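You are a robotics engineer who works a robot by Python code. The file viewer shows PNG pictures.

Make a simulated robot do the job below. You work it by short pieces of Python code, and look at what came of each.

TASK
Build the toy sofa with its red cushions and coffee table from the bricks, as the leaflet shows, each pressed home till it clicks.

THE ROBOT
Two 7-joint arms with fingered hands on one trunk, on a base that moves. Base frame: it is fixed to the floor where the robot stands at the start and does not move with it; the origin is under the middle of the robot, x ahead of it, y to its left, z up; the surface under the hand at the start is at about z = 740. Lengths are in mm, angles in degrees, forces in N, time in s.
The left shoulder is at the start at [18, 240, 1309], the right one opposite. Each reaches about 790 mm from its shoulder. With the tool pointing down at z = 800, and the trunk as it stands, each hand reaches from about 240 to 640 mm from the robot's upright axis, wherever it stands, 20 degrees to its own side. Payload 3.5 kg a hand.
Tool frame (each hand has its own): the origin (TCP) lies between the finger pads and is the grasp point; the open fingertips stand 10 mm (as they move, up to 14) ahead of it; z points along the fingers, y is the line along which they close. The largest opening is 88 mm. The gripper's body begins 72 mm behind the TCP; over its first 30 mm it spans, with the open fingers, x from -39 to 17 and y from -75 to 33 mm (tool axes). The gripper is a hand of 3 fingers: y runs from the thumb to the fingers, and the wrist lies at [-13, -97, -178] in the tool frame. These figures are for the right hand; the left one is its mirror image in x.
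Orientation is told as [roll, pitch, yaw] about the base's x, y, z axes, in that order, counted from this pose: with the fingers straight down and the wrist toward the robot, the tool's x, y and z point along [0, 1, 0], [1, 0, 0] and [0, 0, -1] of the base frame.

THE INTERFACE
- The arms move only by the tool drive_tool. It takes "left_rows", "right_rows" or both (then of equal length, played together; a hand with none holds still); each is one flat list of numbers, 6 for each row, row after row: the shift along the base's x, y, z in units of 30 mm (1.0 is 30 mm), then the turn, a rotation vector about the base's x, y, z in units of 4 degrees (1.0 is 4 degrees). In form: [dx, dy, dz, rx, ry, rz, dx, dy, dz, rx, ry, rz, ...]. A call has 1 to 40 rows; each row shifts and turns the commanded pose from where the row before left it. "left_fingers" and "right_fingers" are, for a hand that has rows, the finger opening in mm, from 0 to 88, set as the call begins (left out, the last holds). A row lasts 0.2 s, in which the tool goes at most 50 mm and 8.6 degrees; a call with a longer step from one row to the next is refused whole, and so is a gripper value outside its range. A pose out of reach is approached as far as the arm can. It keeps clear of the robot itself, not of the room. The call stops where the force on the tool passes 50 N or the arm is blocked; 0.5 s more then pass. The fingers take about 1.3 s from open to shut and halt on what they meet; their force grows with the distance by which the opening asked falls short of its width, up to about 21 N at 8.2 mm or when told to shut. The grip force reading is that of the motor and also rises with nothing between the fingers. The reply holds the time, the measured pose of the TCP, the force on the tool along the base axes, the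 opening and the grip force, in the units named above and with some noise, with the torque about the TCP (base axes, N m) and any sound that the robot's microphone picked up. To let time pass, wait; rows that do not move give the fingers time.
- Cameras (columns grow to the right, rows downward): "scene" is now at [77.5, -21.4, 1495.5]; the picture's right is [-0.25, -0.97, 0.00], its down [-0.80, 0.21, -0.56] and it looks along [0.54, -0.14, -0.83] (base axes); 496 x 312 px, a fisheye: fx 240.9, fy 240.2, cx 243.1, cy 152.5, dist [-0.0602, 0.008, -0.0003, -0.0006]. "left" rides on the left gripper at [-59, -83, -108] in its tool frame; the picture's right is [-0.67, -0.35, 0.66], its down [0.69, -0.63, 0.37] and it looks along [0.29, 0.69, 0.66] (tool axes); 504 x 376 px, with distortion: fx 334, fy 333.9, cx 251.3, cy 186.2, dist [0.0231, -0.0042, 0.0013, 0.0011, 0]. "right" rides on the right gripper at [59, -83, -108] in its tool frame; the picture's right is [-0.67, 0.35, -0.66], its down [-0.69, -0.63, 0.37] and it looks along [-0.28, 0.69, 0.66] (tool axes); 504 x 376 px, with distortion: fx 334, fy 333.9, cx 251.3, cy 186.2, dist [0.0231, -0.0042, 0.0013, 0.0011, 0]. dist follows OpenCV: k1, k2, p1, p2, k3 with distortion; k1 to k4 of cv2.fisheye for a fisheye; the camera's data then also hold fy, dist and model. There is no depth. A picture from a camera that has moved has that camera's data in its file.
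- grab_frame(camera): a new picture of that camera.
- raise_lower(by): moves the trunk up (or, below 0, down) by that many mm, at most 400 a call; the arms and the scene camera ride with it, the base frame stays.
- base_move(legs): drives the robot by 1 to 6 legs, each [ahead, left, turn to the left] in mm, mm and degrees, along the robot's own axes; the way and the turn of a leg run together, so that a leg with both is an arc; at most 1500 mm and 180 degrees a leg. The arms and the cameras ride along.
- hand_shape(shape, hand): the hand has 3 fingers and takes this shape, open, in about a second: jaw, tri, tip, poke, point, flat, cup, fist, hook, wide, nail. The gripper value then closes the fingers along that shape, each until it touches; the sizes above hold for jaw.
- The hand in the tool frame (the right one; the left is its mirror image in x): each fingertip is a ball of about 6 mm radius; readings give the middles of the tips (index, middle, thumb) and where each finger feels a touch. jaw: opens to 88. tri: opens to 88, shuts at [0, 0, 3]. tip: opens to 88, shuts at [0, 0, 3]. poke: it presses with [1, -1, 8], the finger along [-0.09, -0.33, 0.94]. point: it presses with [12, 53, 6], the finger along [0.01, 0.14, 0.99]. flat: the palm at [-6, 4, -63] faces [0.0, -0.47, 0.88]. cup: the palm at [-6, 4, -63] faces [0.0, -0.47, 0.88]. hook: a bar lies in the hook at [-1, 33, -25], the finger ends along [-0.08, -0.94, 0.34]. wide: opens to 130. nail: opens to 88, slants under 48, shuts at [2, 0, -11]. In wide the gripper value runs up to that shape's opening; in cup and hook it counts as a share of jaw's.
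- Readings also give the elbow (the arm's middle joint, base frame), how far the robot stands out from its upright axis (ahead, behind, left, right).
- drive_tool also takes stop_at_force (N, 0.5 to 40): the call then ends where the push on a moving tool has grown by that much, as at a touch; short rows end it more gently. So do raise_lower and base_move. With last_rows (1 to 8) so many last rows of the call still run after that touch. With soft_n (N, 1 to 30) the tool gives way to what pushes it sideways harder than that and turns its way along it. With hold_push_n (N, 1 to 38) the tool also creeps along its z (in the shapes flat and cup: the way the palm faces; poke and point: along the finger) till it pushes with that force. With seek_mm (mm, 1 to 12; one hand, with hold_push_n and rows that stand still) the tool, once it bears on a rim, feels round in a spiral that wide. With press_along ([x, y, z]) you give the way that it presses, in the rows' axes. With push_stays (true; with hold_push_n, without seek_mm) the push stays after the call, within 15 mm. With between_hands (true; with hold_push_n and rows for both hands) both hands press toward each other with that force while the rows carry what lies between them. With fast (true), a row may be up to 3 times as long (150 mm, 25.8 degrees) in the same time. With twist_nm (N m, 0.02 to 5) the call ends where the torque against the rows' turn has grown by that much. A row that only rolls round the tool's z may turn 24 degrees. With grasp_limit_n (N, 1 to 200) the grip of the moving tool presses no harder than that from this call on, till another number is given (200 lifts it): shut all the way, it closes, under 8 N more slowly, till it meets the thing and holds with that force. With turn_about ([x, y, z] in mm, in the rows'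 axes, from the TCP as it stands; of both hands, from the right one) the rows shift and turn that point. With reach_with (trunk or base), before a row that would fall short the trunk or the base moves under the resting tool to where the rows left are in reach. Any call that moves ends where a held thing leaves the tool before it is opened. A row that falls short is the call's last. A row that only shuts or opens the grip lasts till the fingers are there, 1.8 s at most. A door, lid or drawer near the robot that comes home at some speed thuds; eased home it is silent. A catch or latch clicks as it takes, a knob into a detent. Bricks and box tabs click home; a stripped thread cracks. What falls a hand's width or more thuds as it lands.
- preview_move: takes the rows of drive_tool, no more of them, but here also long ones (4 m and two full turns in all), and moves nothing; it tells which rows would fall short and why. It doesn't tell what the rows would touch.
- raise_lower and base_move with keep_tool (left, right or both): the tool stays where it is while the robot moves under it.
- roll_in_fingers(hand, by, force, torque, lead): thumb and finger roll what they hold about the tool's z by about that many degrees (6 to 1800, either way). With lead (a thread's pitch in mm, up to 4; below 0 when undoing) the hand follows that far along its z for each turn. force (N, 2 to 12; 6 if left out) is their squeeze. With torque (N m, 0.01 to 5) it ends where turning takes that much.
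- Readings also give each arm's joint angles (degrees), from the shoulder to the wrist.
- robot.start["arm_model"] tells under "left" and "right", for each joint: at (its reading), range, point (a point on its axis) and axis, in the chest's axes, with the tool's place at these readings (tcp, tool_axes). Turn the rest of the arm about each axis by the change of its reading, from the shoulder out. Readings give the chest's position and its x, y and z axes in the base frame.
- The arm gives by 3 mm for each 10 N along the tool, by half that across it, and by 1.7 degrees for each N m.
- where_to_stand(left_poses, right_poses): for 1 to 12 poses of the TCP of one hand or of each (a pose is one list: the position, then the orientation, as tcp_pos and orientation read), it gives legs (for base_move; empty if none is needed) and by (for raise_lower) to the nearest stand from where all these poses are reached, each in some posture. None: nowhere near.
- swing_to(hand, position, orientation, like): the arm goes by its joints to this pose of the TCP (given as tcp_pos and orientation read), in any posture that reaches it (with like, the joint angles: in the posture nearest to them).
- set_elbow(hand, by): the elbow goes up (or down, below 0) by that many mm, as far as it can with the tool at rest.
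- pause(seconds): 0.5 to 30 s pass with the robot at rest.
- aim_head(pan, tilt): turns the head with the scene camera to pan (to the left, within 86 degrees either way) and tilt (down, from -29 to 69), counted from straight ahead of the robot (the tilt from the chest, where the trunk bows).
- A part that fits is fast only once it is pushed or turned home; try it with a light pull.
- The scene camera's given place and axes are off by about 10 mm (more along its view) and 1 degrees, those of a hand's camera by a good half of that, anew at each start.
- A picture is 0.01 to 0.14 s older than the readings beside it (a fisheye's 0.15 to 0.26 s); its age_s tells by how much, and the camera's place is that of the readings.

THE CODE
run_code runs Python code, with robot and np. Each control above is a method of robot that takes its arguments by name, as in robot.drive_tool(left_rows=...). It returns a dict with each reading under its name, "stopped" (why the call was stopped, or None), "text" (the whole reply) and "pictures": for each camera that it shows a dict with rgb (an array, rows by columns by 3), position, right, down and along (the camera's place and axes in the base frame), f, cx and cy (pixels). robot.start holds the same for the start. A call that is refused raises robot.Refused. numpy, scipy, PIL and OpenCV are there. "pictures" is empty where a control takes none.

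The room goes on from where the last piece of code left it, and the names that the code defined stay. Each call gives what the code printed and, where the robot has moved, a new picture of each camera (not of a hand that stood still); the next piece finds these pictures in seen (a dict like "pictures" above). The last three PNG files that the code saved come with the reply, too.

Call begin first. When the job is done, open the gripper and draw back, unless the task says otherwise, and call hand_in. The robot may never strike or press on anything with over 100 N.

Request:
begin()

```text
The code runs in /workdir/runs/start0.
t: 0.0
left_tcp_pos: [387.8, 115.1, 1031.1]
left_orientation: [0.1, 0.1, 0.0]
left_force: [-0.5, 0.5, -0.9]
left_torque: [0.0, 0.02, 0.03]
left_grip_width: 87.5
left_gripper_force: 0.0
left_shape: jaw
left_fingertips: [[-5.1, 48.4, 2.4], [9.4, 49.8, 2.7], [-0.1, -49.7, 1.0]]
left_joint angles: [9.6, -6.8, -17.4, 127.8, 29.2, -127.0, 56.6]
left_elbow: [84.7, 196.5, 1017.6]
right_tcp_pos: [471.0, -301.9, 961.5]
right_orientation: [-0.1, 0.1, 0.0]
right_force: [-0.7, -0.2, -0.8]
right_torque: [0.03, -0.01, -0.02]
right_grip_width: 87.5
right_gripper_force: 0.1
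right_shape: jaw
right_fingertips: [[4.7, 49.3, 1.3], [-9.6, 50.5, 2.7], [-0.5, -50.1, 1.3]]
right_joint angles: [12.2, 27.3, -4.2, 106.4, 48.4, -92.3, 42.3]
right_elbow: [107.2, -374.8, 1050.2]
trunk travel left (down, up): [-383.0, 72.0]
robot x, y, heading: [1.8, 0.2, -0.2]
stands out: [534.0, 230.0, 301.0, 442.0]
chest position: [-23.4, -1.0, 1308.3]
chest axes: [[0.9999, 0.0, -0.0163], [0.0, 1.0, 0.0009], [0.0163, -0.0009, 0.9999]]
head pan, tilt: [-14.5, 55.0]
at 0 s; pictures: scene, right, left
```

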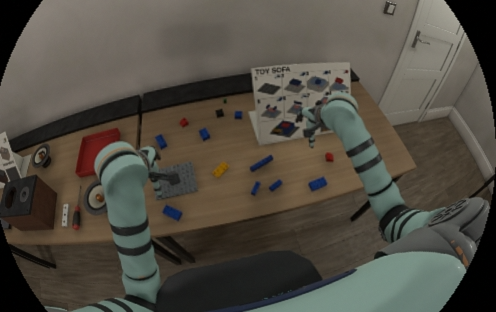

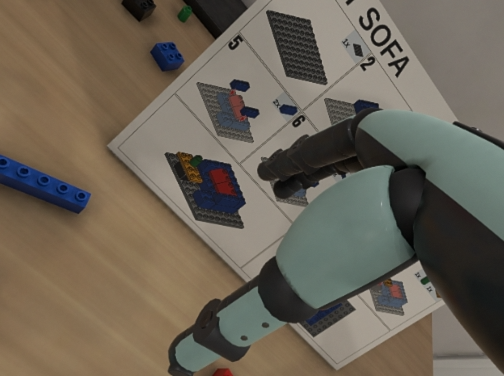

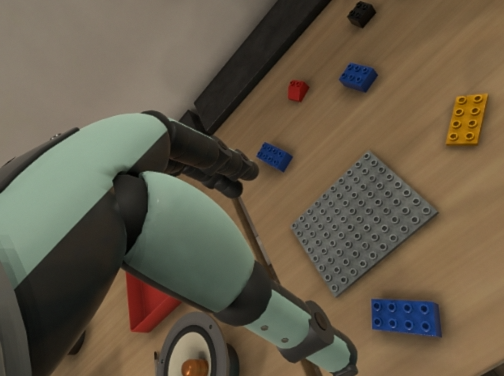

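```python
import numpy as np, cv2, json
from PIL import Image
s=robot.start
print(s.keys())
for k,v in s['pictures'].items():
    print(k,{a:(b if a!='rgb' else b.shape) for a,b in v.items()})
print(s['arm_model'])
def save(rgb,name,scale=3,crop=None):
    im=Image.fromarray(np.asarray(rgb).astype(np.uint8))
    if crop: im=im.crop(crop)
    im=im.resize((int(im.width*scale),int(im.height*scale)),Image.LANCZOS)
    im.save(name)
save(s['pictures']['scene']['rgb'],'a.png',3)
save(s['pictures']['right']['rgb'],'b.png',3)
save(s['pictures']['left']['rgb'],'c.png',3)
```

```text
dict_keys(['stopped', 'text', 't', 'left_tcp_pos', 'left_orientation', 'left_force', 'left_torque', 'left_grip_width', 'left_gripper_force', 'left_shape', 'left_fingertips', 'left_joint angles', 'left_elbow', 'right_tcp_pos', 'right_orientation', 'right_force', 'right_torque', 'right_grip_width', 'right_gripper_force', 'right_shape', 'right_fingertips', 'right_joint angles', 'right_elbow', 'trunk travel left (down, up)', 'robot x, y, heading', 'stands out', 'chest position', 'chest axes', 'head pan, tilt', 'pictures', 'arm_model'])
scene {'position': array([  77.5,  -21.4, 1495.5]), 'right': array([-0.2501, -0.9682,  0.0032]), 'down': array([-0.8026,  0.2054, -0.56  ]), 'along': array([ 0.5415, -0.1426, -0.8285]), 'f': 240.9, 'cx': 243.1, 'cy': 152.5, 'fy': 240.2, 'dist': array([-0.0602,  0.008 , -0.0003, -0.0006]), 'model': 'fisheye', 'age_s': 0.227, 'rgb': (312, 496, 3)}
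right {'position': array([ 387.1, -242.3, 1067.4]), 'right': array([ 0.35  , -0.6696,  0.6551]), 'down': array([-0.6301, -0.6857, -0.3643]), 'along': array([ 0.6932, -0.2853, -0.6619]), 'f': 334.0, 'cx': 251.3, 'cy': 186.2, 'fy': 333.9, 'dist': array([ 0.0231, -0.0042,  0.0013,  0.0011,  0.    ]), 'model': 'radial', 'age_s': 0.041, 'rgb': (376, 504, 3)}
left {'position': array([ 304.5,   56.7, 1139.9]), 'right': array([-0.3487, -0.6693, -0.656 ]), 'down': array([-0.6297,  0.6857, -0.3649]), 'along': array([ 0.6941,  0.2859, -0.6606]), 'f': 334.0, 'cx': 251.3, 'cy': 186.2, 'fy': 333.9, 'dist': array([ 0.0231, -0.0042,  0.0013,  0.0011,  0.    ]), 'model': 'radial', 'age_s': 0.033, 'rgb': (376, 504, 3)}
{'left': {'at': [9.56, -6.8, -17.37, 127.82, 29.16, -126.96, 56.6], 'range': [[-66.0, 170.0], [-23.0, 147.0], [-147.0, 147.0], [2.0, 144.0], [-164.0, 164.0], [-164.0, 164.0], [-172.0, 172.0]], 'point': [[38.3, 174.1, 1.0], [41.6, 241.4, 1.2], [55.4, 230.3, -87.4], [114.3, 194.5, -288.7], [192.0, 167.8, -239.2], [315.2, 129.8, -93.7], [349.0, 129.8, -137.0]], 'axis': [[0.0004, -0.9556, -0.2947], [0.9859, -0.049, 0.16], [-0.153, 0.1229, 0.9806], [-0.3589, -0.9314, 0.0608], [-0.6335, 0.1953, -0.7487], [-0.8775, -0.477, -0.05], [-0.615, 0.0002, 0.7885]], 'slides': [False, False, False, False, False, False, False], 'tcp': [415.0, 117.1, -269.9], 'tool_axes': [[-0.0003, 1.0, -0.0005], [0.9999, 0.0004, 0.0166], [0.0166, -0.0005, -0.9999]]}, 'right': {'at': [12.16, 27.27, -4.23, 106.35, 48.38, -92.28, 42.33], 'range': [[-66.0, 170.0], [-23.0, 147.0], [-147.0, 147.0], [2.0, 144.0], [-164.0, 164.0], [-164.0, 164.0], [-172.0, 172.0]], 'point': [[38.3, -171.9, 1.3], [42.5, -239.1, 1.8], [61.3, -280.0, -76.5], [133.5, -371.7, -254.4], [227.7, -360.3, -240.0], [398.6, -311.7, -161.2], [432.4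, -311.8, -204.5]], 'axis': [[-0.0004, -0.9551, 0.2963], [-0.9773, -0.0624, -0.2024], [0.2084, -0.4524, -0.8671], [0.0347, -0.8826, 0.4688], [0.8792, 0.25, 0.4056], [0.7673, -0.6403, -0.0354], [0.6147, -0.0008, -0.7887]], 'slides': [False, False, False, False, False, False, False], 'tcp': [498.3, -299.2, -337.4], 'tool_axes': [[0.0002, 1.0, -0.0009], [0.9999, -0.0001, 0.0163], [0.0163, -0.0009, -0.9999]]}}
at 0 s; pictures: a.png, b.png, c.png
```

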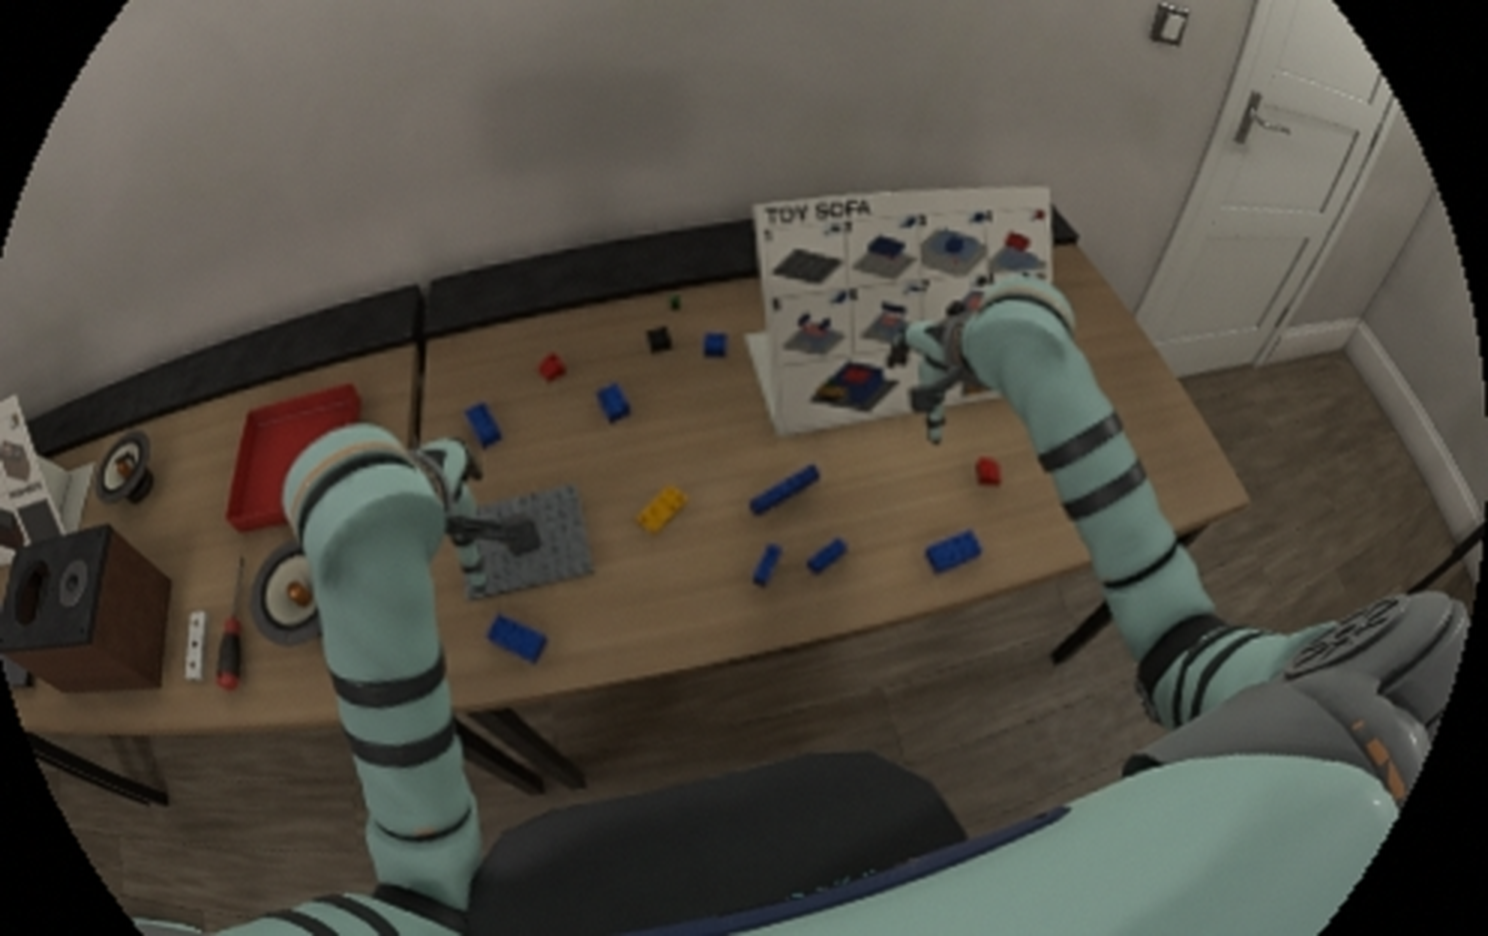

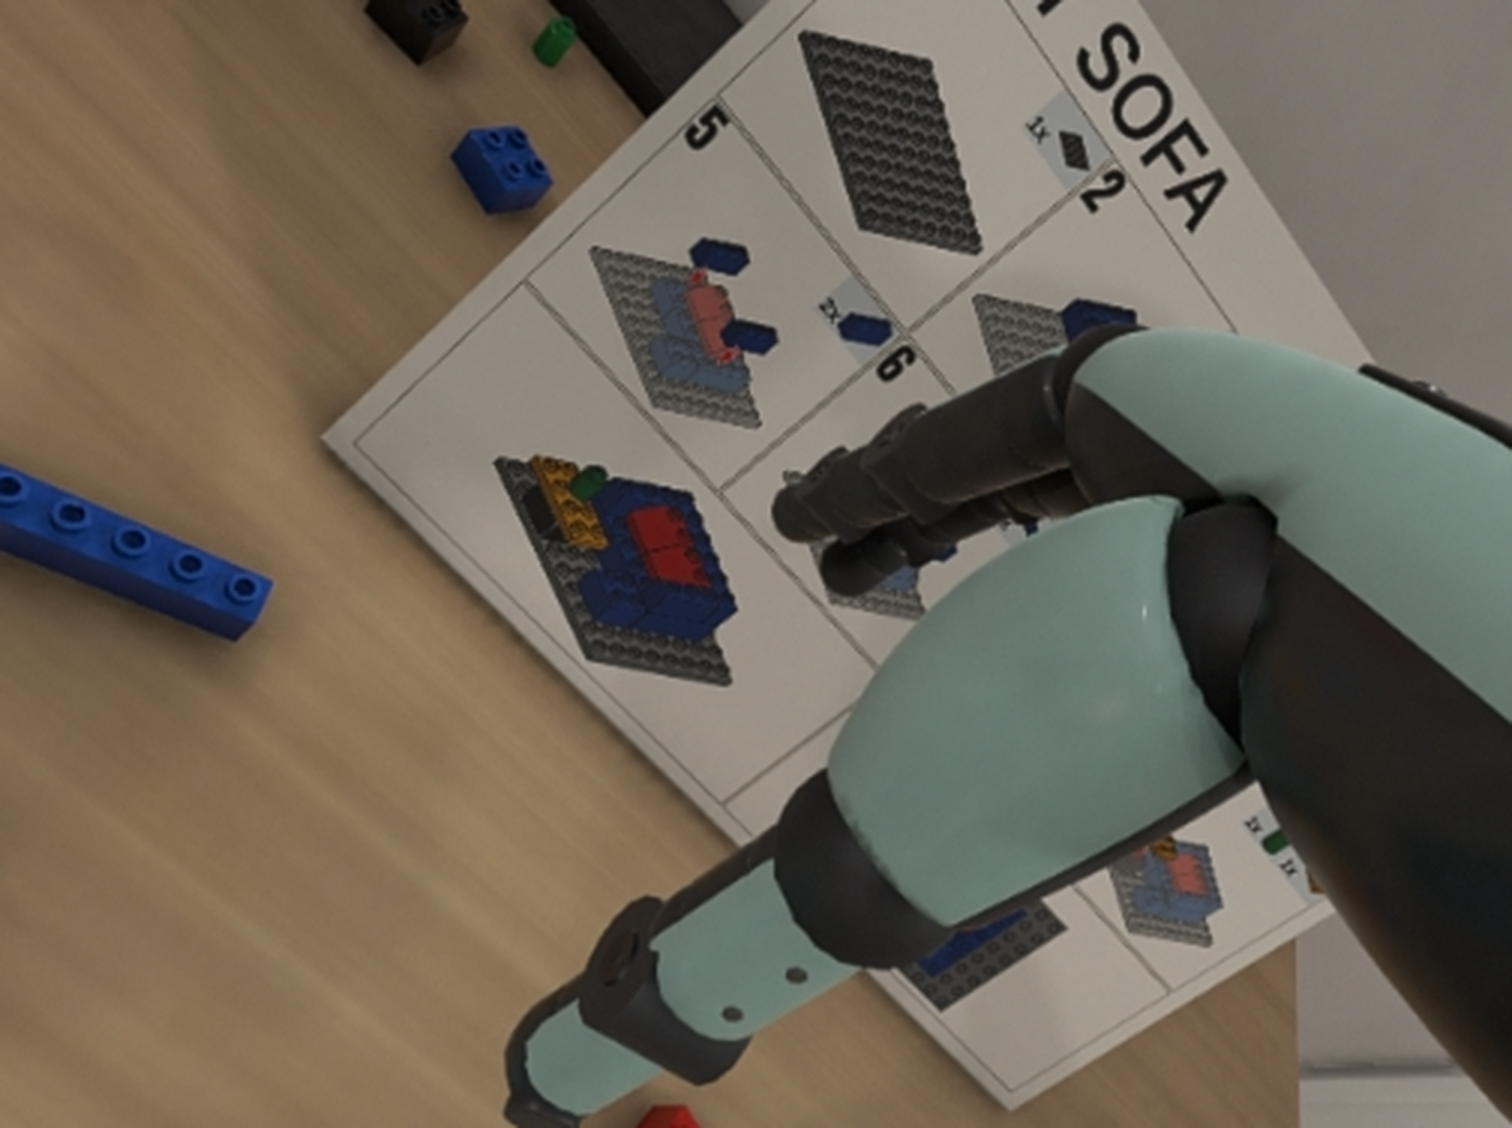

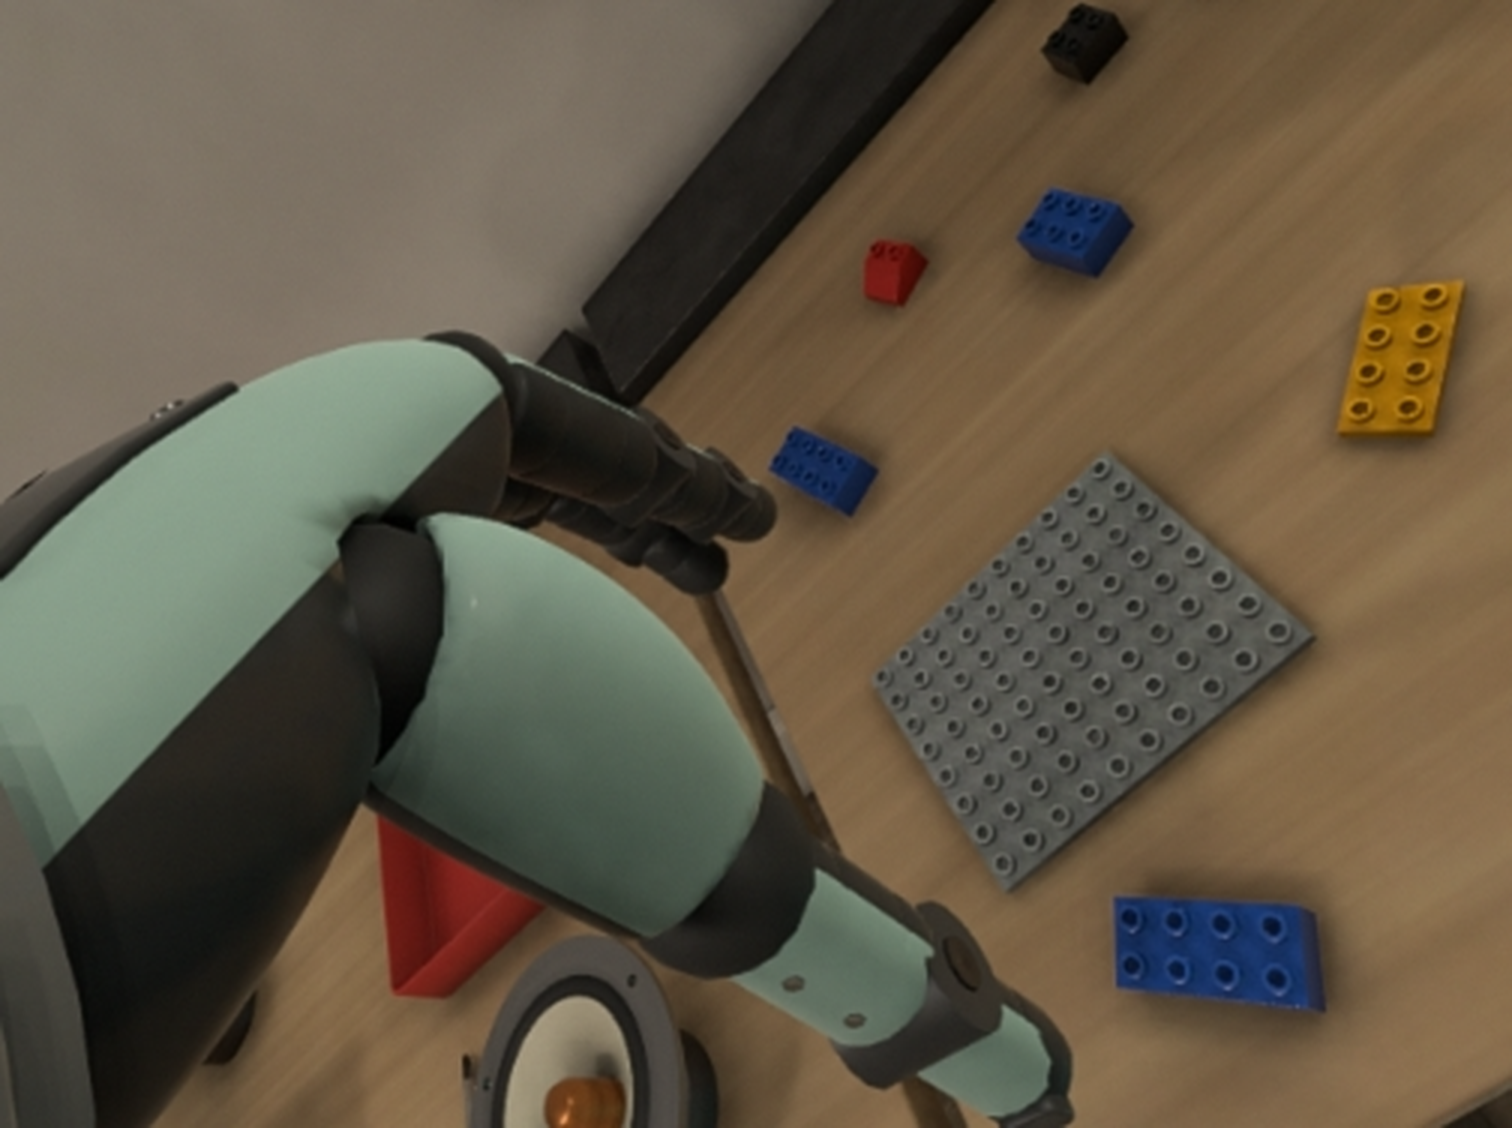

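```python
import pickle
from scipy.spatial.transform import Rotation as Rot
R0=np.array([[0,1,0],[1,0,0],[0,0,-1]],float).T
def Rrpy(o): return Rot.from_euler('xyz',o,degrees=True).as_matrix()@R0
def rpy(R): return Rot.from_matrix(R@R0.T).as_euler('xyz',degrees=True)
def Kmat(c): return np.array([[c['f'],0,c['cx']],[0,c.get('fy',c['f']),c['cy']],[0,0,1.]])
def camR(c):
    M=np.array([c['right'],c['down'],c['along']],float).T
    u,_,vt=np.linalg.svd(M); return u@vt
def rays(c,px):
    px=np.array(px,float).reshape(-1,1,2)
    if c['model']=='fisheye': n=cv2.fisheye.undistortPoints(px,Kmat(c),np.array(c['dist'],float))
    else: n=cv2.undistortPoints(px,Kmat(c),np.array(c['dist'],float))
    n=n.reshape(-1,2); d=np.c_[n,np.ones(len(n))]@camR(c).T
    return d/np.linalg.norm(d,axis=1,keepdims=True)
def onz(c,px,z):
    d=rays(c,px); p=np.array(c['position'],float)
    t=(z-p[2])/d[:,2]; return p+d*t[:,None]
def proj(c,P):
    P=np.array(P,float).reshape(-1,3); q=(P-c['position'])@camR(c)
    if c['model']=='fisheye': r,_=cv2.fisheye.projectPoints(q.reshape(-1,1,3),np.zeros(3),np.zeros(3),Kmat(c),np.array(c['dist'],float))
    else: r,_=cv2.projectPoints(q,np.zeros(3),np.zeros(3),Kmat(c),np.array(c['dist'],float))
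    return r.reshape(-1,2)
def tri(obs):
    A=np.zeros((3,3));b=np.zeros(3)
    for c,px in obs:
        d=rays(c,[px])[0];M=np.eye(3)-np.outer(d,d);A+=M;b+=M@c['position']
    return np.linalg.solve(A,b)
S,Rr,L=[s['pictures'][k] for k in('scene','right','left')]
np.set_printoptions(precision=1,suppress=True,linewidth=160)
f3=lambda p:(np.array(p,float)+.5)/3-.5
print('plate',onz(L,f3([(1108,452),(1315,637),(1008,890),(871,682)]),745))
print('leaflet BL',tri([(S,f3((781,434))),(Rr,f3((322,437)))]), onz(S,f3([(781,434)]),740))
print('leaflet 1-2 top',tri([(S,f3((845,222))),(Rr,f3((1113,160)))]))
for n,p in dict(b24a=(517,638),b24b=(483,424),red1=(552,367),b23=(613,403),blk=(658,339),grn=(675,302),b22=(714,345),yel=(662,509),b16=(785,490),b13a=(767,565),b13b=(827,556),b24c=(953,552),red2=(988,471)).items():
    print(n,onz(S,f3([p]),752))
print('table',onz(S,f3([(1248,500),(470,705),(430,338),(1075,243)]),740))
```

```text
plate [[600.9  46.2 745. ]
 [474.5  44.4 745. ]
 [471.7 199.9 745. ]
 [596.2 204.4 745. ]]
leaflet BL [ 574.  -214.9  781.3] [[ 592.2 -224.7  740. ]]
leaflet 1-2 top [ 702.8 -320.   984.7]
b24a [[387.3 142.6 752. ]]
b24b [[700.6 159.4 752. ]]
red1 [[776.1  54.2 752. ]]
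b23 [[688.4 -20.9 752. ]]
blk [[ 788.1 -101.2  752. ]]
grn [[ 857.5 -140.1  752. ]]
b22 [[ 756.1 -175.5  752. ]]
yel [[513.1 -52.3 752. ]]
b16 [[ 502.4 -202.   752. ]]
b13a [[ 410.9 -153.2  752. ]]
b13b [[ 404.  -223.4  752. ]]
b24c [[ 367.1 -372.8  752. ]]
red2 [[ 461.8 -467.6  752. ]]
table [[ 299.2 -903.1  740. ]
 [ 321.4  212.5  740. ]
 [ 908.2  245.9  740. ]
 [ 887.5 -906.7  740. ]]
at 0 s; pictures: none, as the robot has not moved
```

```python
print(onz(Rr,f3([(322,437),(1010,1108)]),742))
print(onz(Rr,f3([(245,588),(503,152),(555,30)]),764))
print(onz(S,f3([(748,338),(781,434)]),742))
print(tri([(S,f3((772,297))),(Rr,f3((720,98)))]))
print(tri([(S,f3((783,364))),(Rr,f3((527,283)))]))
print(tri([(S,f3((852,288))),(Rr,f3((905,332)))]))
print(tri([(S,f3((772,268))),(Rr,f3((800,32)))]))
r=robot.pause(seconds=0.5); print(r['text'])
```

```text
[[ 611.1 -210.8  742. ]
 [ 593.3 -629.1  742. ]]
[[ 537.6 -231.7  764. ]
 [ 772.2 -170.3  764. ]
 [ 869.9 -136.8  764. ]]
[[ 766.7 -228.2  742. ]
 [ 590.9 -224.1  742. ]]
[ 664.8 -226.1  918.3]
[ 607.8 -225.1  864.5]
[ 642.1 -311.8  931.5]
[ 688.3 -230.4  940.4]
t: 0.5
left_tcp_pos: [388.2, 115.5, 1030.8]
left_orientation: [0.1, 0.1, 0.0]
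left_force: [-0.2, -0.4, 0.9]
left_mean force: [0.04, -0.01, -0.11]
left_torque: [-0.02, -0.01, 0.01]
left_grip_width: 87.5
left_gripper_force: 0.1
left_shape: jaw
left_fingertips: [[-5.1, 48.4, 2.4], [9.4, 49.8, 2.7], [-0.1, -49.7, 1.0]]
left_joint angles: [9.6, -6.8, -17.3, 127.7, 29.2, -127.0, 56.6]
left_elbow: [84.7, 196.5, 1017.6]
right_tcp_pos: [471.2, -301.7, 961.6]
right_orientation: [0.0, 0.1, 0.0]
right_force: [-0.2, -0.2, -0.9]
right_mean force: [-0.04, -0.04, -0.03]
right_torque: [0.02, 0.0, -0.02]
right_grip_width: 87.5
right_gripper_force: 0.1
right_shape: jaw
right_fingertips: [[4.7, 49.3, 1.3], [-9.6, 50.5, 2.7], [-0.5, -50.1, 1.3]]
right_joint angles: [12.2, 27.3, -4.2, 106.3, 48.5, -92.4, 42.4]
right_elbow: [104.1, -370.7, 1052.0]
trunk travel left (down, up): [-383.0, 72.0]
robot x, y, heading: [1.8, 0.2, -0.2]
stands out: [534.0, 230.0, 301.0, 441.0]
chest position: [-23.3, -1.0, 1308.3]
chest axes: [[0.9999, 0.0, -0.0163], [0.0, 1.0, 0.0008], [0.0163, -0.0008, 0.9999]]
head pan, tilt: [-14.5, 55.0]
at 1 s; pictures: scene
```

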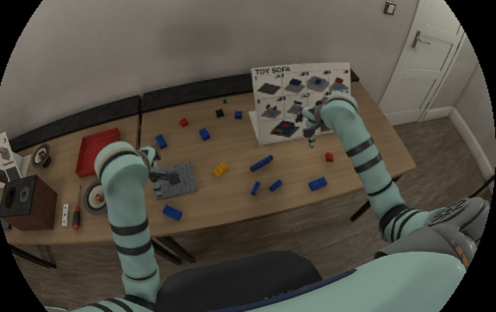

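```python
ST={'r':r}
def upd(r): ST['r']=r; return r
def pose(h,r=None):
    r=r or ST['r']; return np.array(r[h+'_tcp_pos'],float),Rrpy(r[h+'_orientation'])
def mkrows(dp,drv,step=35,rstep=7,n=None):
    n=n or max(1,int(np.ceil(max(np.linalg.norm(dp)/step,np.linalg.norm(drv)/rstep))))
    row=list(np.array(dp)/n/30)+list(np.array(drv)/n/4)
    return [float(x) for x in row]*n
def delta(h,p,R):
    p0,Rc=pose(h)
    if R is None: drv=np.zeros(3)
    else:
        if np.shape(R)==(3,): R=Rrpy(R)
        drv=Rot.from_matrix(R@Rc.T).as_rotvec(degrees=True)
    return (np.zeros(3) if p is None else np.array(p,float)-p0),drv
def brief(h,r=None):
    r=r or ST['r']
    print(h,'t',r['t'],'pos',r[h+'_tcp_pos'],'ori',r[h+'_orientation'],'F',r.get(h+'_mean force',r[h+'_force']),'T',r[h+'_torque'],'w',r[h+'_grip_width'],'gf',r[h+'_gripper_force'],'stop',r['stopped'])
    known=('t:','left_','right_','trunk','robot x','stands','chest','head')
    for l in r['text'].split('\n'):
        if l and not l.startswith(known): print('   >',l)
def drive(h,rows,fingers=None,quiet=False,**kw):
    a={h+'_rows':[float(x) for x in rows]}
    if fingers is not None: a[h+'_fingers']=float(fingers)
    r=upd(robot.drive_tool(**a,**kw))
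    if not quiet: brief(h)
    return r
def move(h,p=None,R=None,fingers=None,step=35,rstep=7,quiet=False,tail=0,**kw):
    dp,drv=delta(h,p,R)
    rows=mkrows(dp,drv,step,rstep)
    assert len(rows)//6+tail<=40,'too long'
    return drive(h,rows+[0.]*6*tail,fingers,quiet,**kw)
def prev(h,p=None,R=None):
    dp,drv=delta(h,p,R)
    r=robot.preview_move(**{h+'_rows':mkrows(dp,drv)}); print(r['text']); return r
def grab(cam):
    r=robot.grab_frame(camera=cam); return r['pictures'][cam]
prev('right',[470,-330,930],[0,-20,0])
```

```text
every row is in reach
right fingertips at the last pose, as now bent (base frame): [[515.0, -323.0, 946.0], [516.0, -337.0, 945.0], [421.0, -328.0, 913.0]]
at 1 s; pictures: scene
```

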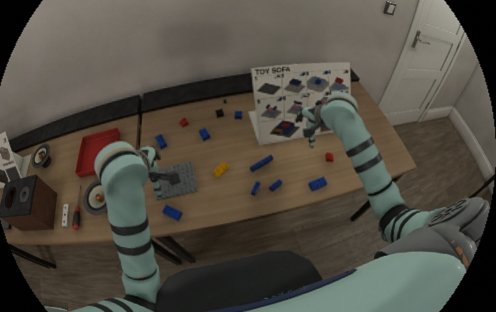

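```python
move('right',[520,-430,960],[0,-22,0],tail=2,stop_at_force=None) if False else move('right',[520,-430,960],[0,-22,0],tail=2)
LV=[grab('right')]
save(LV[-1]['rgb'],'a.png',3)
```

```text
right t 2.9 pos [517.8, -427.6, 961.8] ori [0.2, -22.2, -0.1] F [0.34, -0.12, -0.15] T [0.0, 0.01, 0.03] w 88.1 gf 0.1 stop None
   > right joints allow a turn about the tool's z of: [180.0, -250.0]
at 3 s; pictures: scene, right, a.png
```

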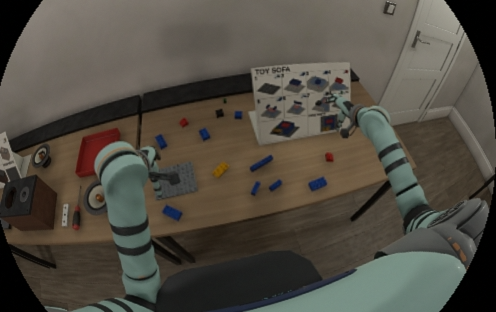

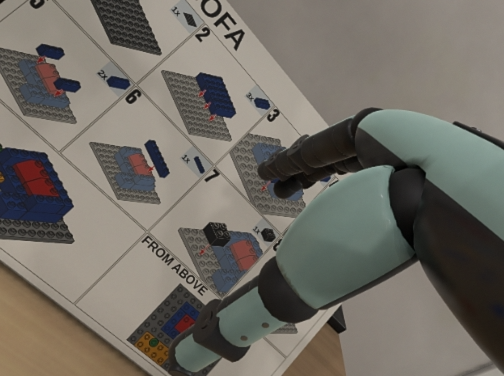

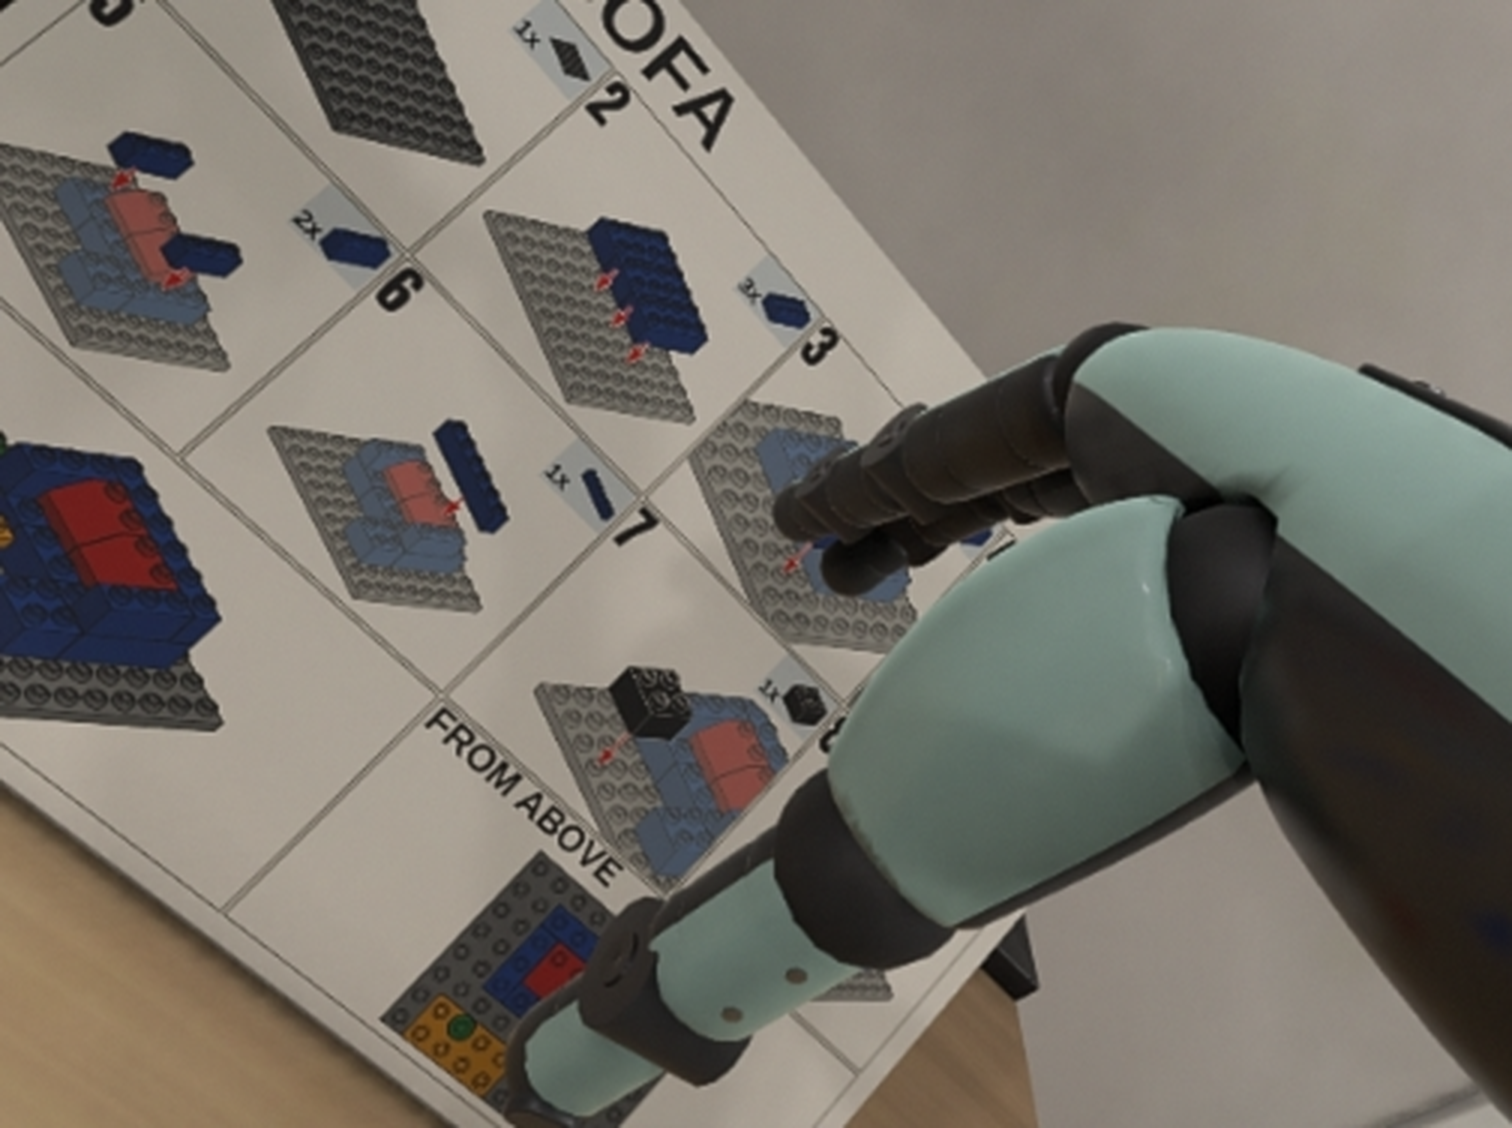

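```python
A=Rr;B=LV[0]
pts=[tri([(A,f3(a)),(B,f3(b))]) for a,b in [((1113,160),(615,72)),((905,332),(408,256)),((720,490),(181,455)),((725,803),(224,912)),((1168,990),(857,1072))]]
pts=np.array(pts);print(pts)
c0=pts.mean(0);u,sv,vt=np.linalg.svd(pts-c0);n=vt[2]*np.sign(-vt[2][0]);print(n*100,sv)
ex=pts[4]-pts[2];ex-=n*(ex@n);ex/=np.linalg.norm(ex);ey=np.cross(ex,n)  # down the page
print(ex*100,ey*100)
LP=dict(o=pts[2],ex=ex,ey=ey,n=n)
def warp(c,o,ex,ey,xr,yr,sc):
    xs=np.arange(xr[0],xr[1],1/sc);ys=np.arange(yr[0],yr[1],1/sc)
    X,Y=np.meshgrid(xs,ys);P=o+X[...,None]*ex+Y[...,None]*ey
    q=(P.reshape(-1,3)-c['position'])@camR(c)
    uv=projq(c,q).reshape(X.shape+(2,)).astype(np.float32)
    return cv2.remap(np.asarray(c['rgb']).astype(np.uint8),uv[...,0],uv[...,1],cv2.INTER_CUBIC)
def projq(c,q):
    z=np.maximum(q[:,2],1e-3);x=q[:,0]/z;y=q[:,1]/z;r2=x*x+y*y;d=c['dist']
    if c['model']=='fisheye':
        r=np.sqrt(r2)+1e-12;t=np.arctan(r);td=t*(1+d[0]*t**2+d[1]*t**4+d[2]*t**6+d[3]*t**8);x=x*td/r;y=y*td/r
    else:
        r2c=np.minimum(r2,3);k=1+d[0]*r2c+d[1]*r2c**2+d[4]*r2c**3
        x,y=x*k+2*d[2]*x*y+d[3]*(r2+2*x*x),y*k+d[2]*(r2+2*y*y)+2*d[3]*x*y
    return np.c_[x*c['f']+c['cx'],y*c['fy']+c['cy']]
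def proj(c,P): return projq(c,(np.array(P,float).reshape(-1,3)-c['position'])@camR(c))
def leaf(c,xr=(-120,320),yr=(-220,110),sc=3.5,name='a.png',gain=1.4):
    im=warp(c,LP['o'],LP['ex'],LP['ey'],xr,yr,sc)
    Image.fromarray(np.clip(im*float(gain),0,255).astype(np.uint8)).save(name)
leaf(B)
```

```text
[[ 742.6 -326.2  974. ]
 [ 701.2 -323.7  898.7]
 [ 655.4 -321.6  825.4]
 [ 606.1 -420.2  750.9]
 [ 638.6 -618.   825.9]]
[-86.    5.2  50.7] [281.5 162.    2. ]
[ -5.9 -99.8   0.3] [-50.7   2.7 -86.2]
at 3 s; pictures: a.png
```

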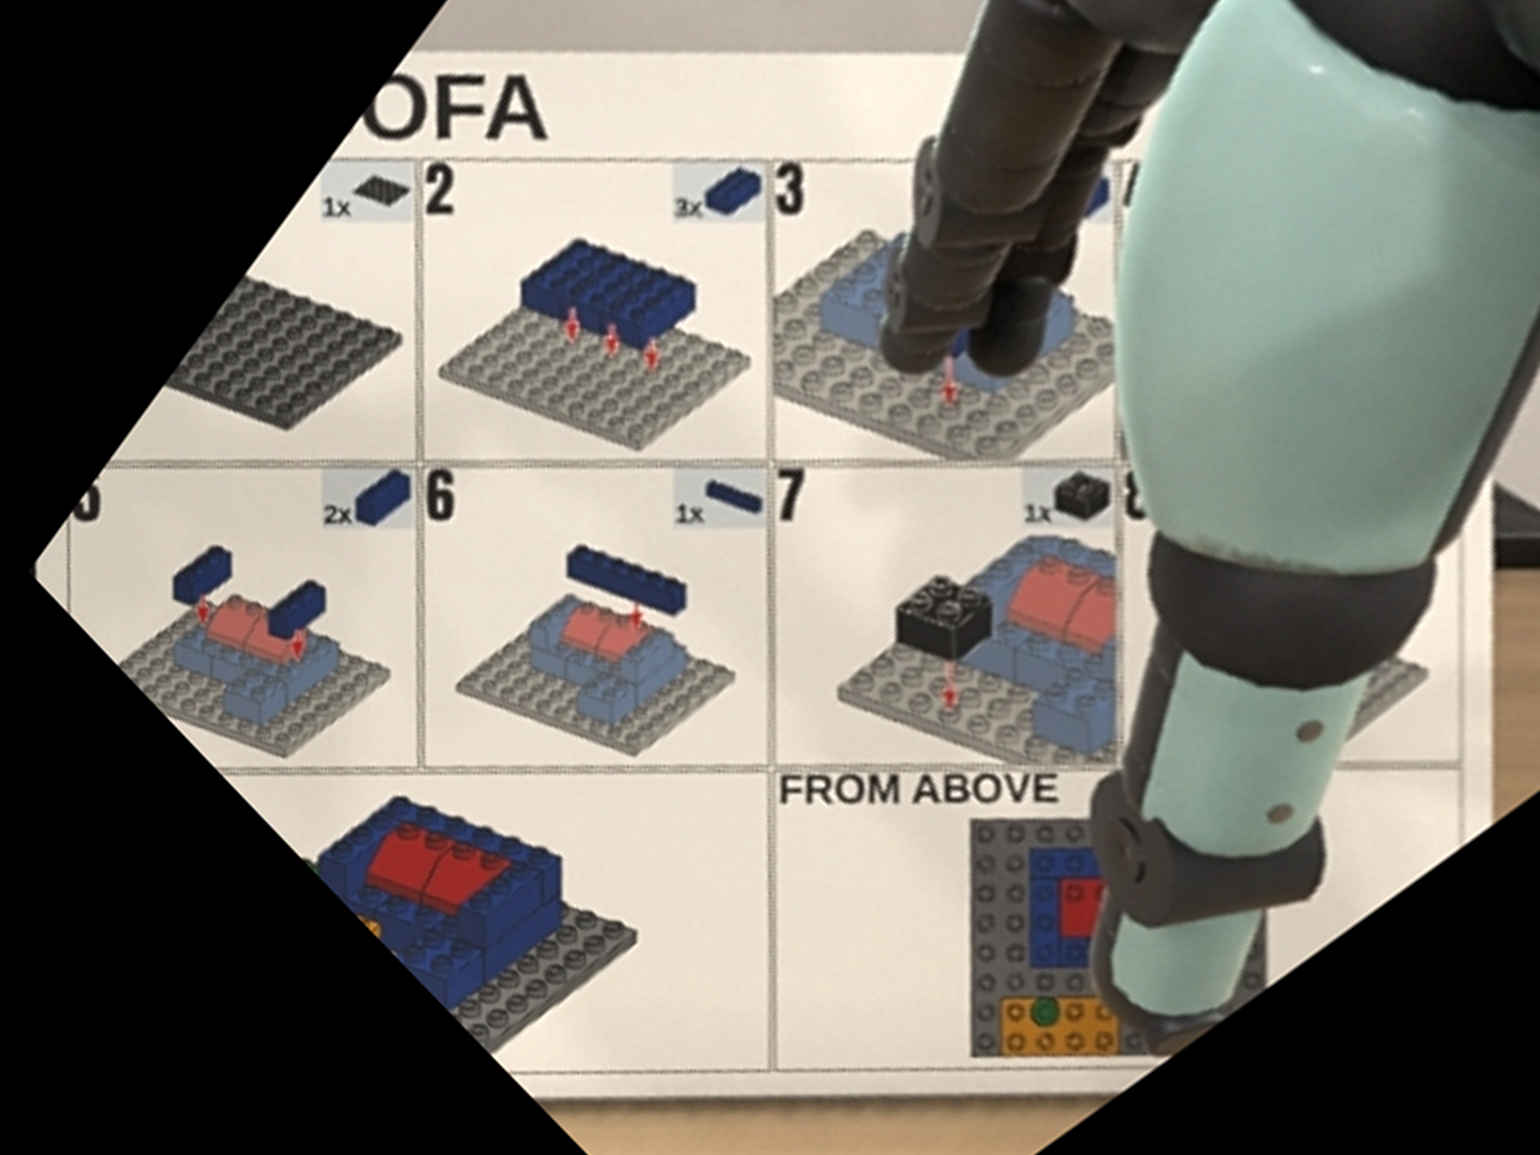

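```python
CAMT={'right':dict(p=np.array([59,-83,-108.]),M=np.array([[-0.67,0.35,-0.66],[-0.69,-0.63,0.37],[-0.28,0.69,0.66]]).T),
      'left':dict(p=np.array([-59,-83,-108.]),M=np.array([[-0.67,-0.35,0.66],[0.69,-0.63,0.37],[0.29,0.69,0.66]]).T)}
for h in CAMT:
    c=s['pictures'][h];p,R=pose(h,s)
    CAMT[h]=dict(p=R.T@(c['position']-p),M=R.T@camR(c));print(h,CAMT[h]['p'],CAMT[h]['M'].T*100)
def viewpose(h,P,ori,D,px=(150,160)):
    R=Rrpy(ori);d=np.array([(px[0]-251.3)/334,(px[1]-186.2)/334,1]);d/=np.linalg.norm(d)
    d=R@CAMT[h]['M']@d
    return np.array(P,float)-D*d-R@CAMT[h]['p']
def pagept(u,v): return LP['o']+u*LP['ex']+v*LP['ey']
def clear(p,ori):
    R=Rrpy(ori);pts=np.array([[x,y,z] for x in(-24,20) for y,z in((-57,9),(57,9),(62,-30),(62,-109))])@R.T+p
    return ((pts-LP['o'])@LP['n']).min(),pts[:,2].min()
ori=[0,-22,-3]
PV={}
for i,(k,(u,v)) in enumerate([('2',(50,-125)),('3',(150,-125)),('4',(250,-125))]):
    p=viewpose('right',pagept(u,v),ori,215);print(p,clear(p,ori))
    move('right',p,ori,tail=2)
    PV[k]=grab('right');leaf(PV[k],(u-60,u+60),(v-55,v+48),9,'abc'[i]+'.png')
```

```text
right [  59.4  -84.1 -105.9] [[-67.1  34.9 -65.5]
 [-68.5 -62.9  36.7]
 [-28.4  69.4  66.1]]
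left [ -58.2  -83.5 -108.8] [[-67.  -34.8  65.5]
 [ 68.5 -62.9  36.7]
 [ 28.5  69.5  66. ]]
[ 645.4 -425.2  975.7] (np.float64(37.37219546606097), np.float64(945.95905381365))
right t 4.9 pos [645.4, -426.2, 976.2] ori [0.1, -21.9, -2.8] F [-0.04, -0.03, -0.25] T [0.0, 0.02, 0.03] w 88.1 gf 0.0 stop None
   > right joints allow a turn about the tool's z of: [100.0, -40.0]
[ 639.6 -525.   976. ] (np.float64(37.37219546606103), np.float64(946.2580553044639))
right t 6.2 pos [640.4, -524.3, 974.4] ori [-0.3, -21.7, -3.1] F [-0.1, -0.1, -0.43] T [-0.02, 0.05, 0.0] w 88.1 gf 0.0 stop None
   > right joints allow a turn about the tool's z of: [0.0, 0.0]
[ 633.7 -624.9  976.3] (np.float64(37.37219546606097), np.float64(946.5570567952776))
right t 7.0 pos [639.9, -550.2, 974.7] ori [-0.3, -22.2, -3.2] F [0.8, 0.3, -0.7] T [0.01, -0.03, -0.01] w 88.1 gf 0.1 stop None
   > right hand out of reach, approached as far as the arm can: row 1 (row 1: the arm is stretched; short by 7.0 mm and 0.0 degrees)
   > right joints allow a turn about the tool's z of: [0.0, 0.0]
at 7 s; pictures: scene, right, a.png, b.png, c.png
```

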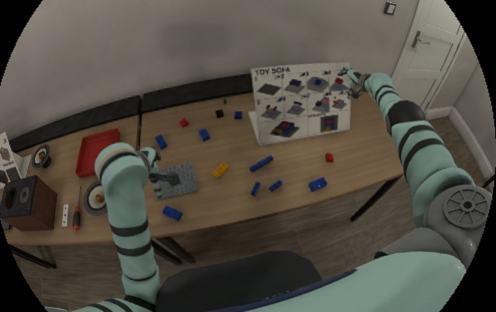

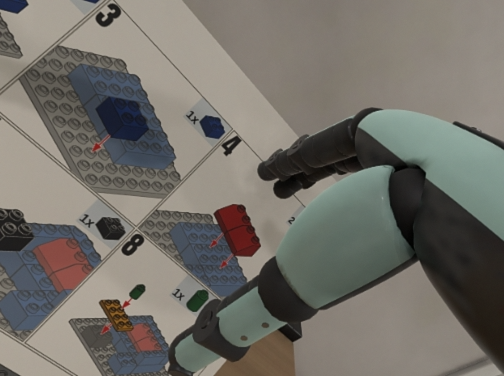

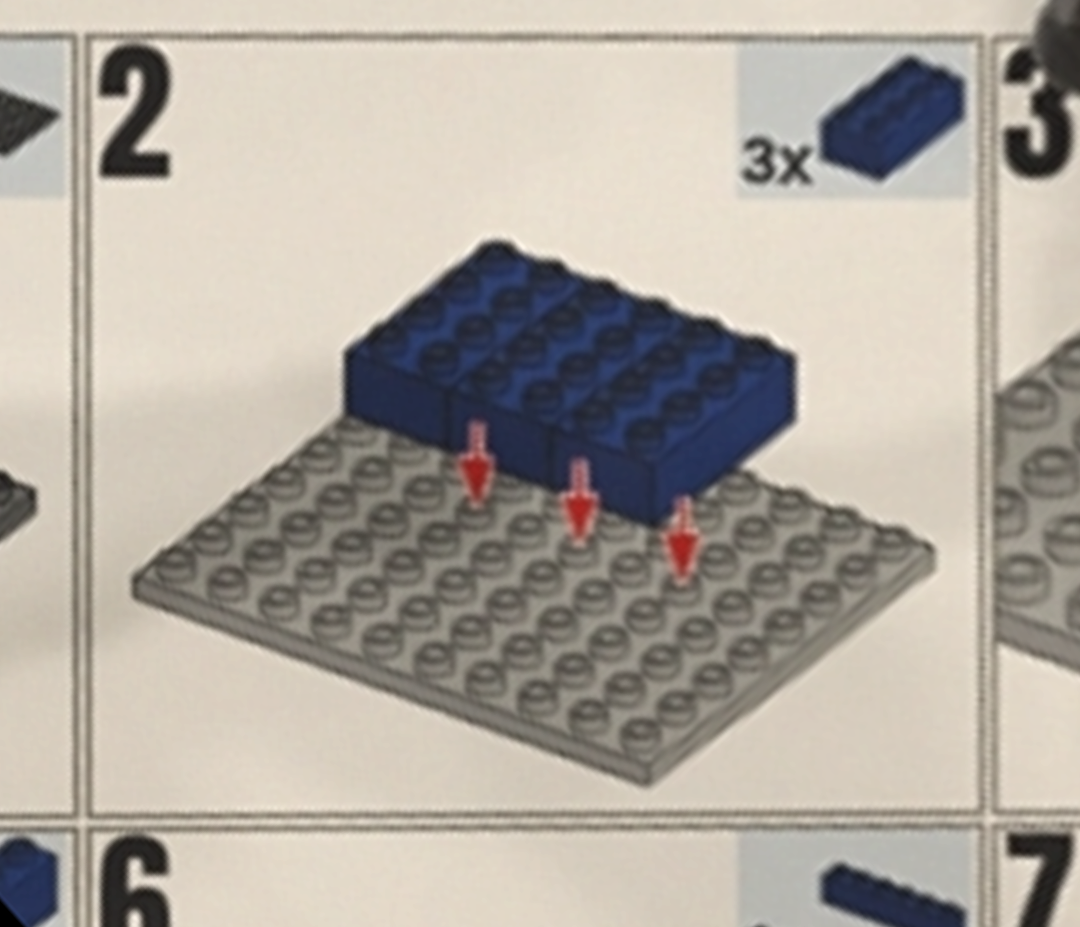

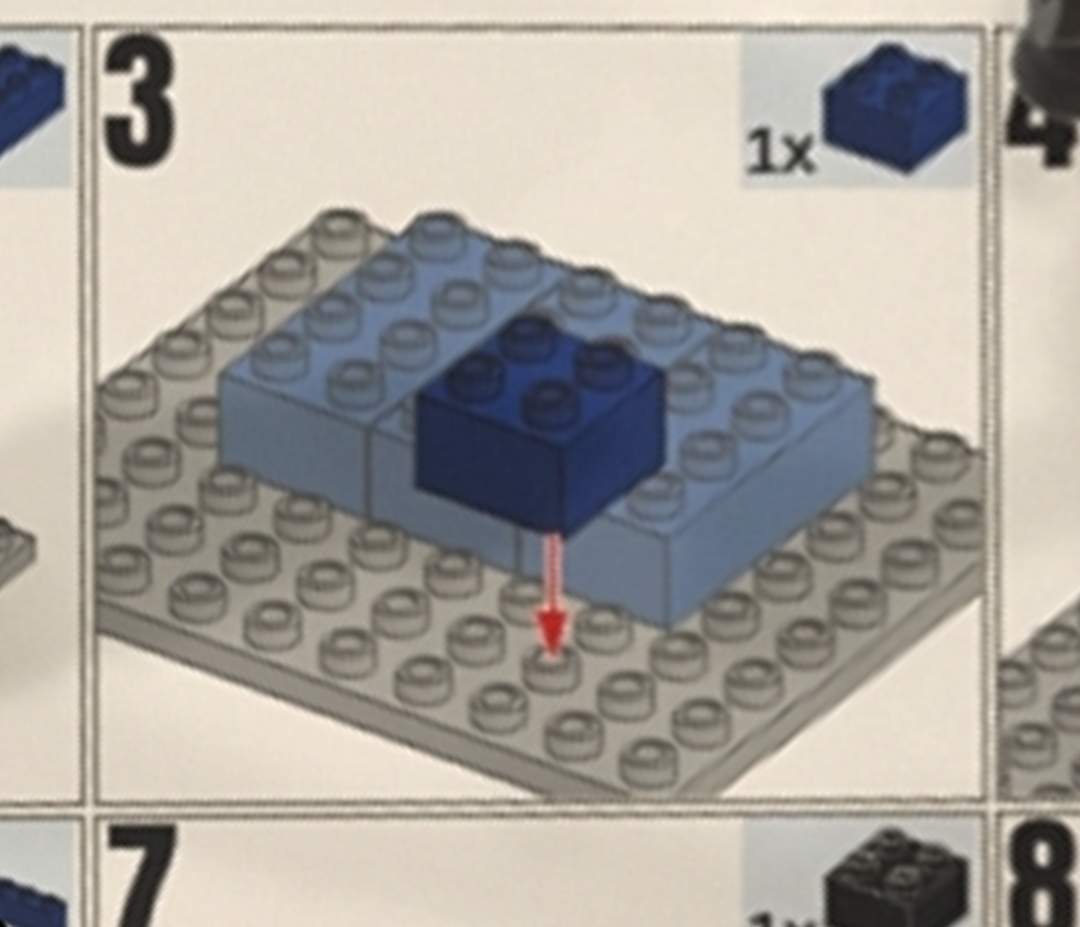

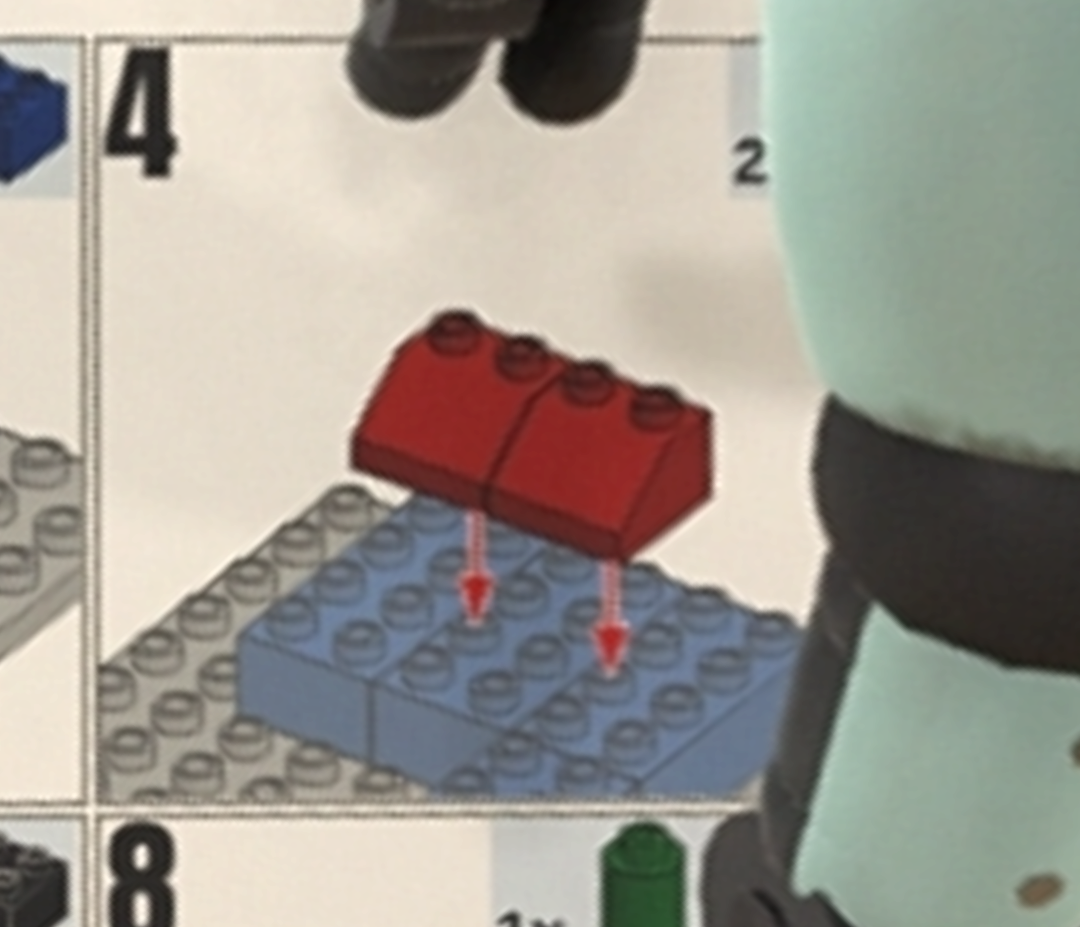

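```python
move('right',[590,-540,960],ori,tail=1)
for i,(k,(u,v),uu) in enumerate([('8',(250,-43),230),('top',(200,48),200),('7',(150,-43),150)]):
    p=viewpose('right',pagept(uu,v),ori,215);print(p,clear(p,ori))
    move('right',p,ori,tail=2)
    PV[k]=grab('right');leaf(PV[k],(u-60,u+60),(v-52,v+48),9,'abc'[i]+'.png',1.6)
```

```text
right t 7.9 pos [587.2, -539.9, 960.0] ori [-0.1, -22.1, -3.0] F [0.8, 0.2, 0.3] T [0.0, -0.03, -0.02] w 88.1 gf 0.1 stop None
   > right joints allow a turn about the tool's z of: [0.0, -30.0]
[ 593.3 -602.7  905.5] (np.float64(37.372195466061015), np.float64(875.8382211731786))
right t 8.8 pos [591.9, -577.9, 927.9] ori [0.5, -21.8, -2.8] F [0.1, -0.1, -0.7] T [0.02, -0.02, -0.01] w 88.1 gf 0.1 stop None
   > right hand out of reach, approached as far as the arm can: row 2 (row 2: the arm is stretched; short by 6.0 mm and 0.0 degrees)
   > right joints allow a turn about the tool's z of: [0.0, 0.0]
[ 549.  -570.2  827. ] (np.float64(37.37219546606107), np.float64(797.3342254274195))
right t 9.5 pos [584.5, -576.0, 913.2] ori [0.4, -21.8, -2.8] F [-0.6, 0.1, -0.2] T [0.0, -0.01, -0.02] w 88.1 gf 0.1 stop None
   > right hand out of reach, approached as far as the arm can: row 1 (row 1: the arm is stretched; short by 10.0 mm and 0.0 degrees)
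   > right joints allow a turn about the tool's z of: [0.0, 0.0]
[ 598.  -522.8  905.3] (np.float64(37.37219546606104), np.float64(875.5990199805275))
right t 10.8 pos [598.7, -523.5, 903.5] ori [0.1, -22.0, -2.9] F [-0.05, 0.25, -0.14] T [0.0, 0.01, 0.0] w 88.1 gf 0.1 stop None
   > right joints allow a turn about the tool's z of: [0.0, -10.0]
at 11 s; pictures: scene, right, a.png, b.png, c.png
```

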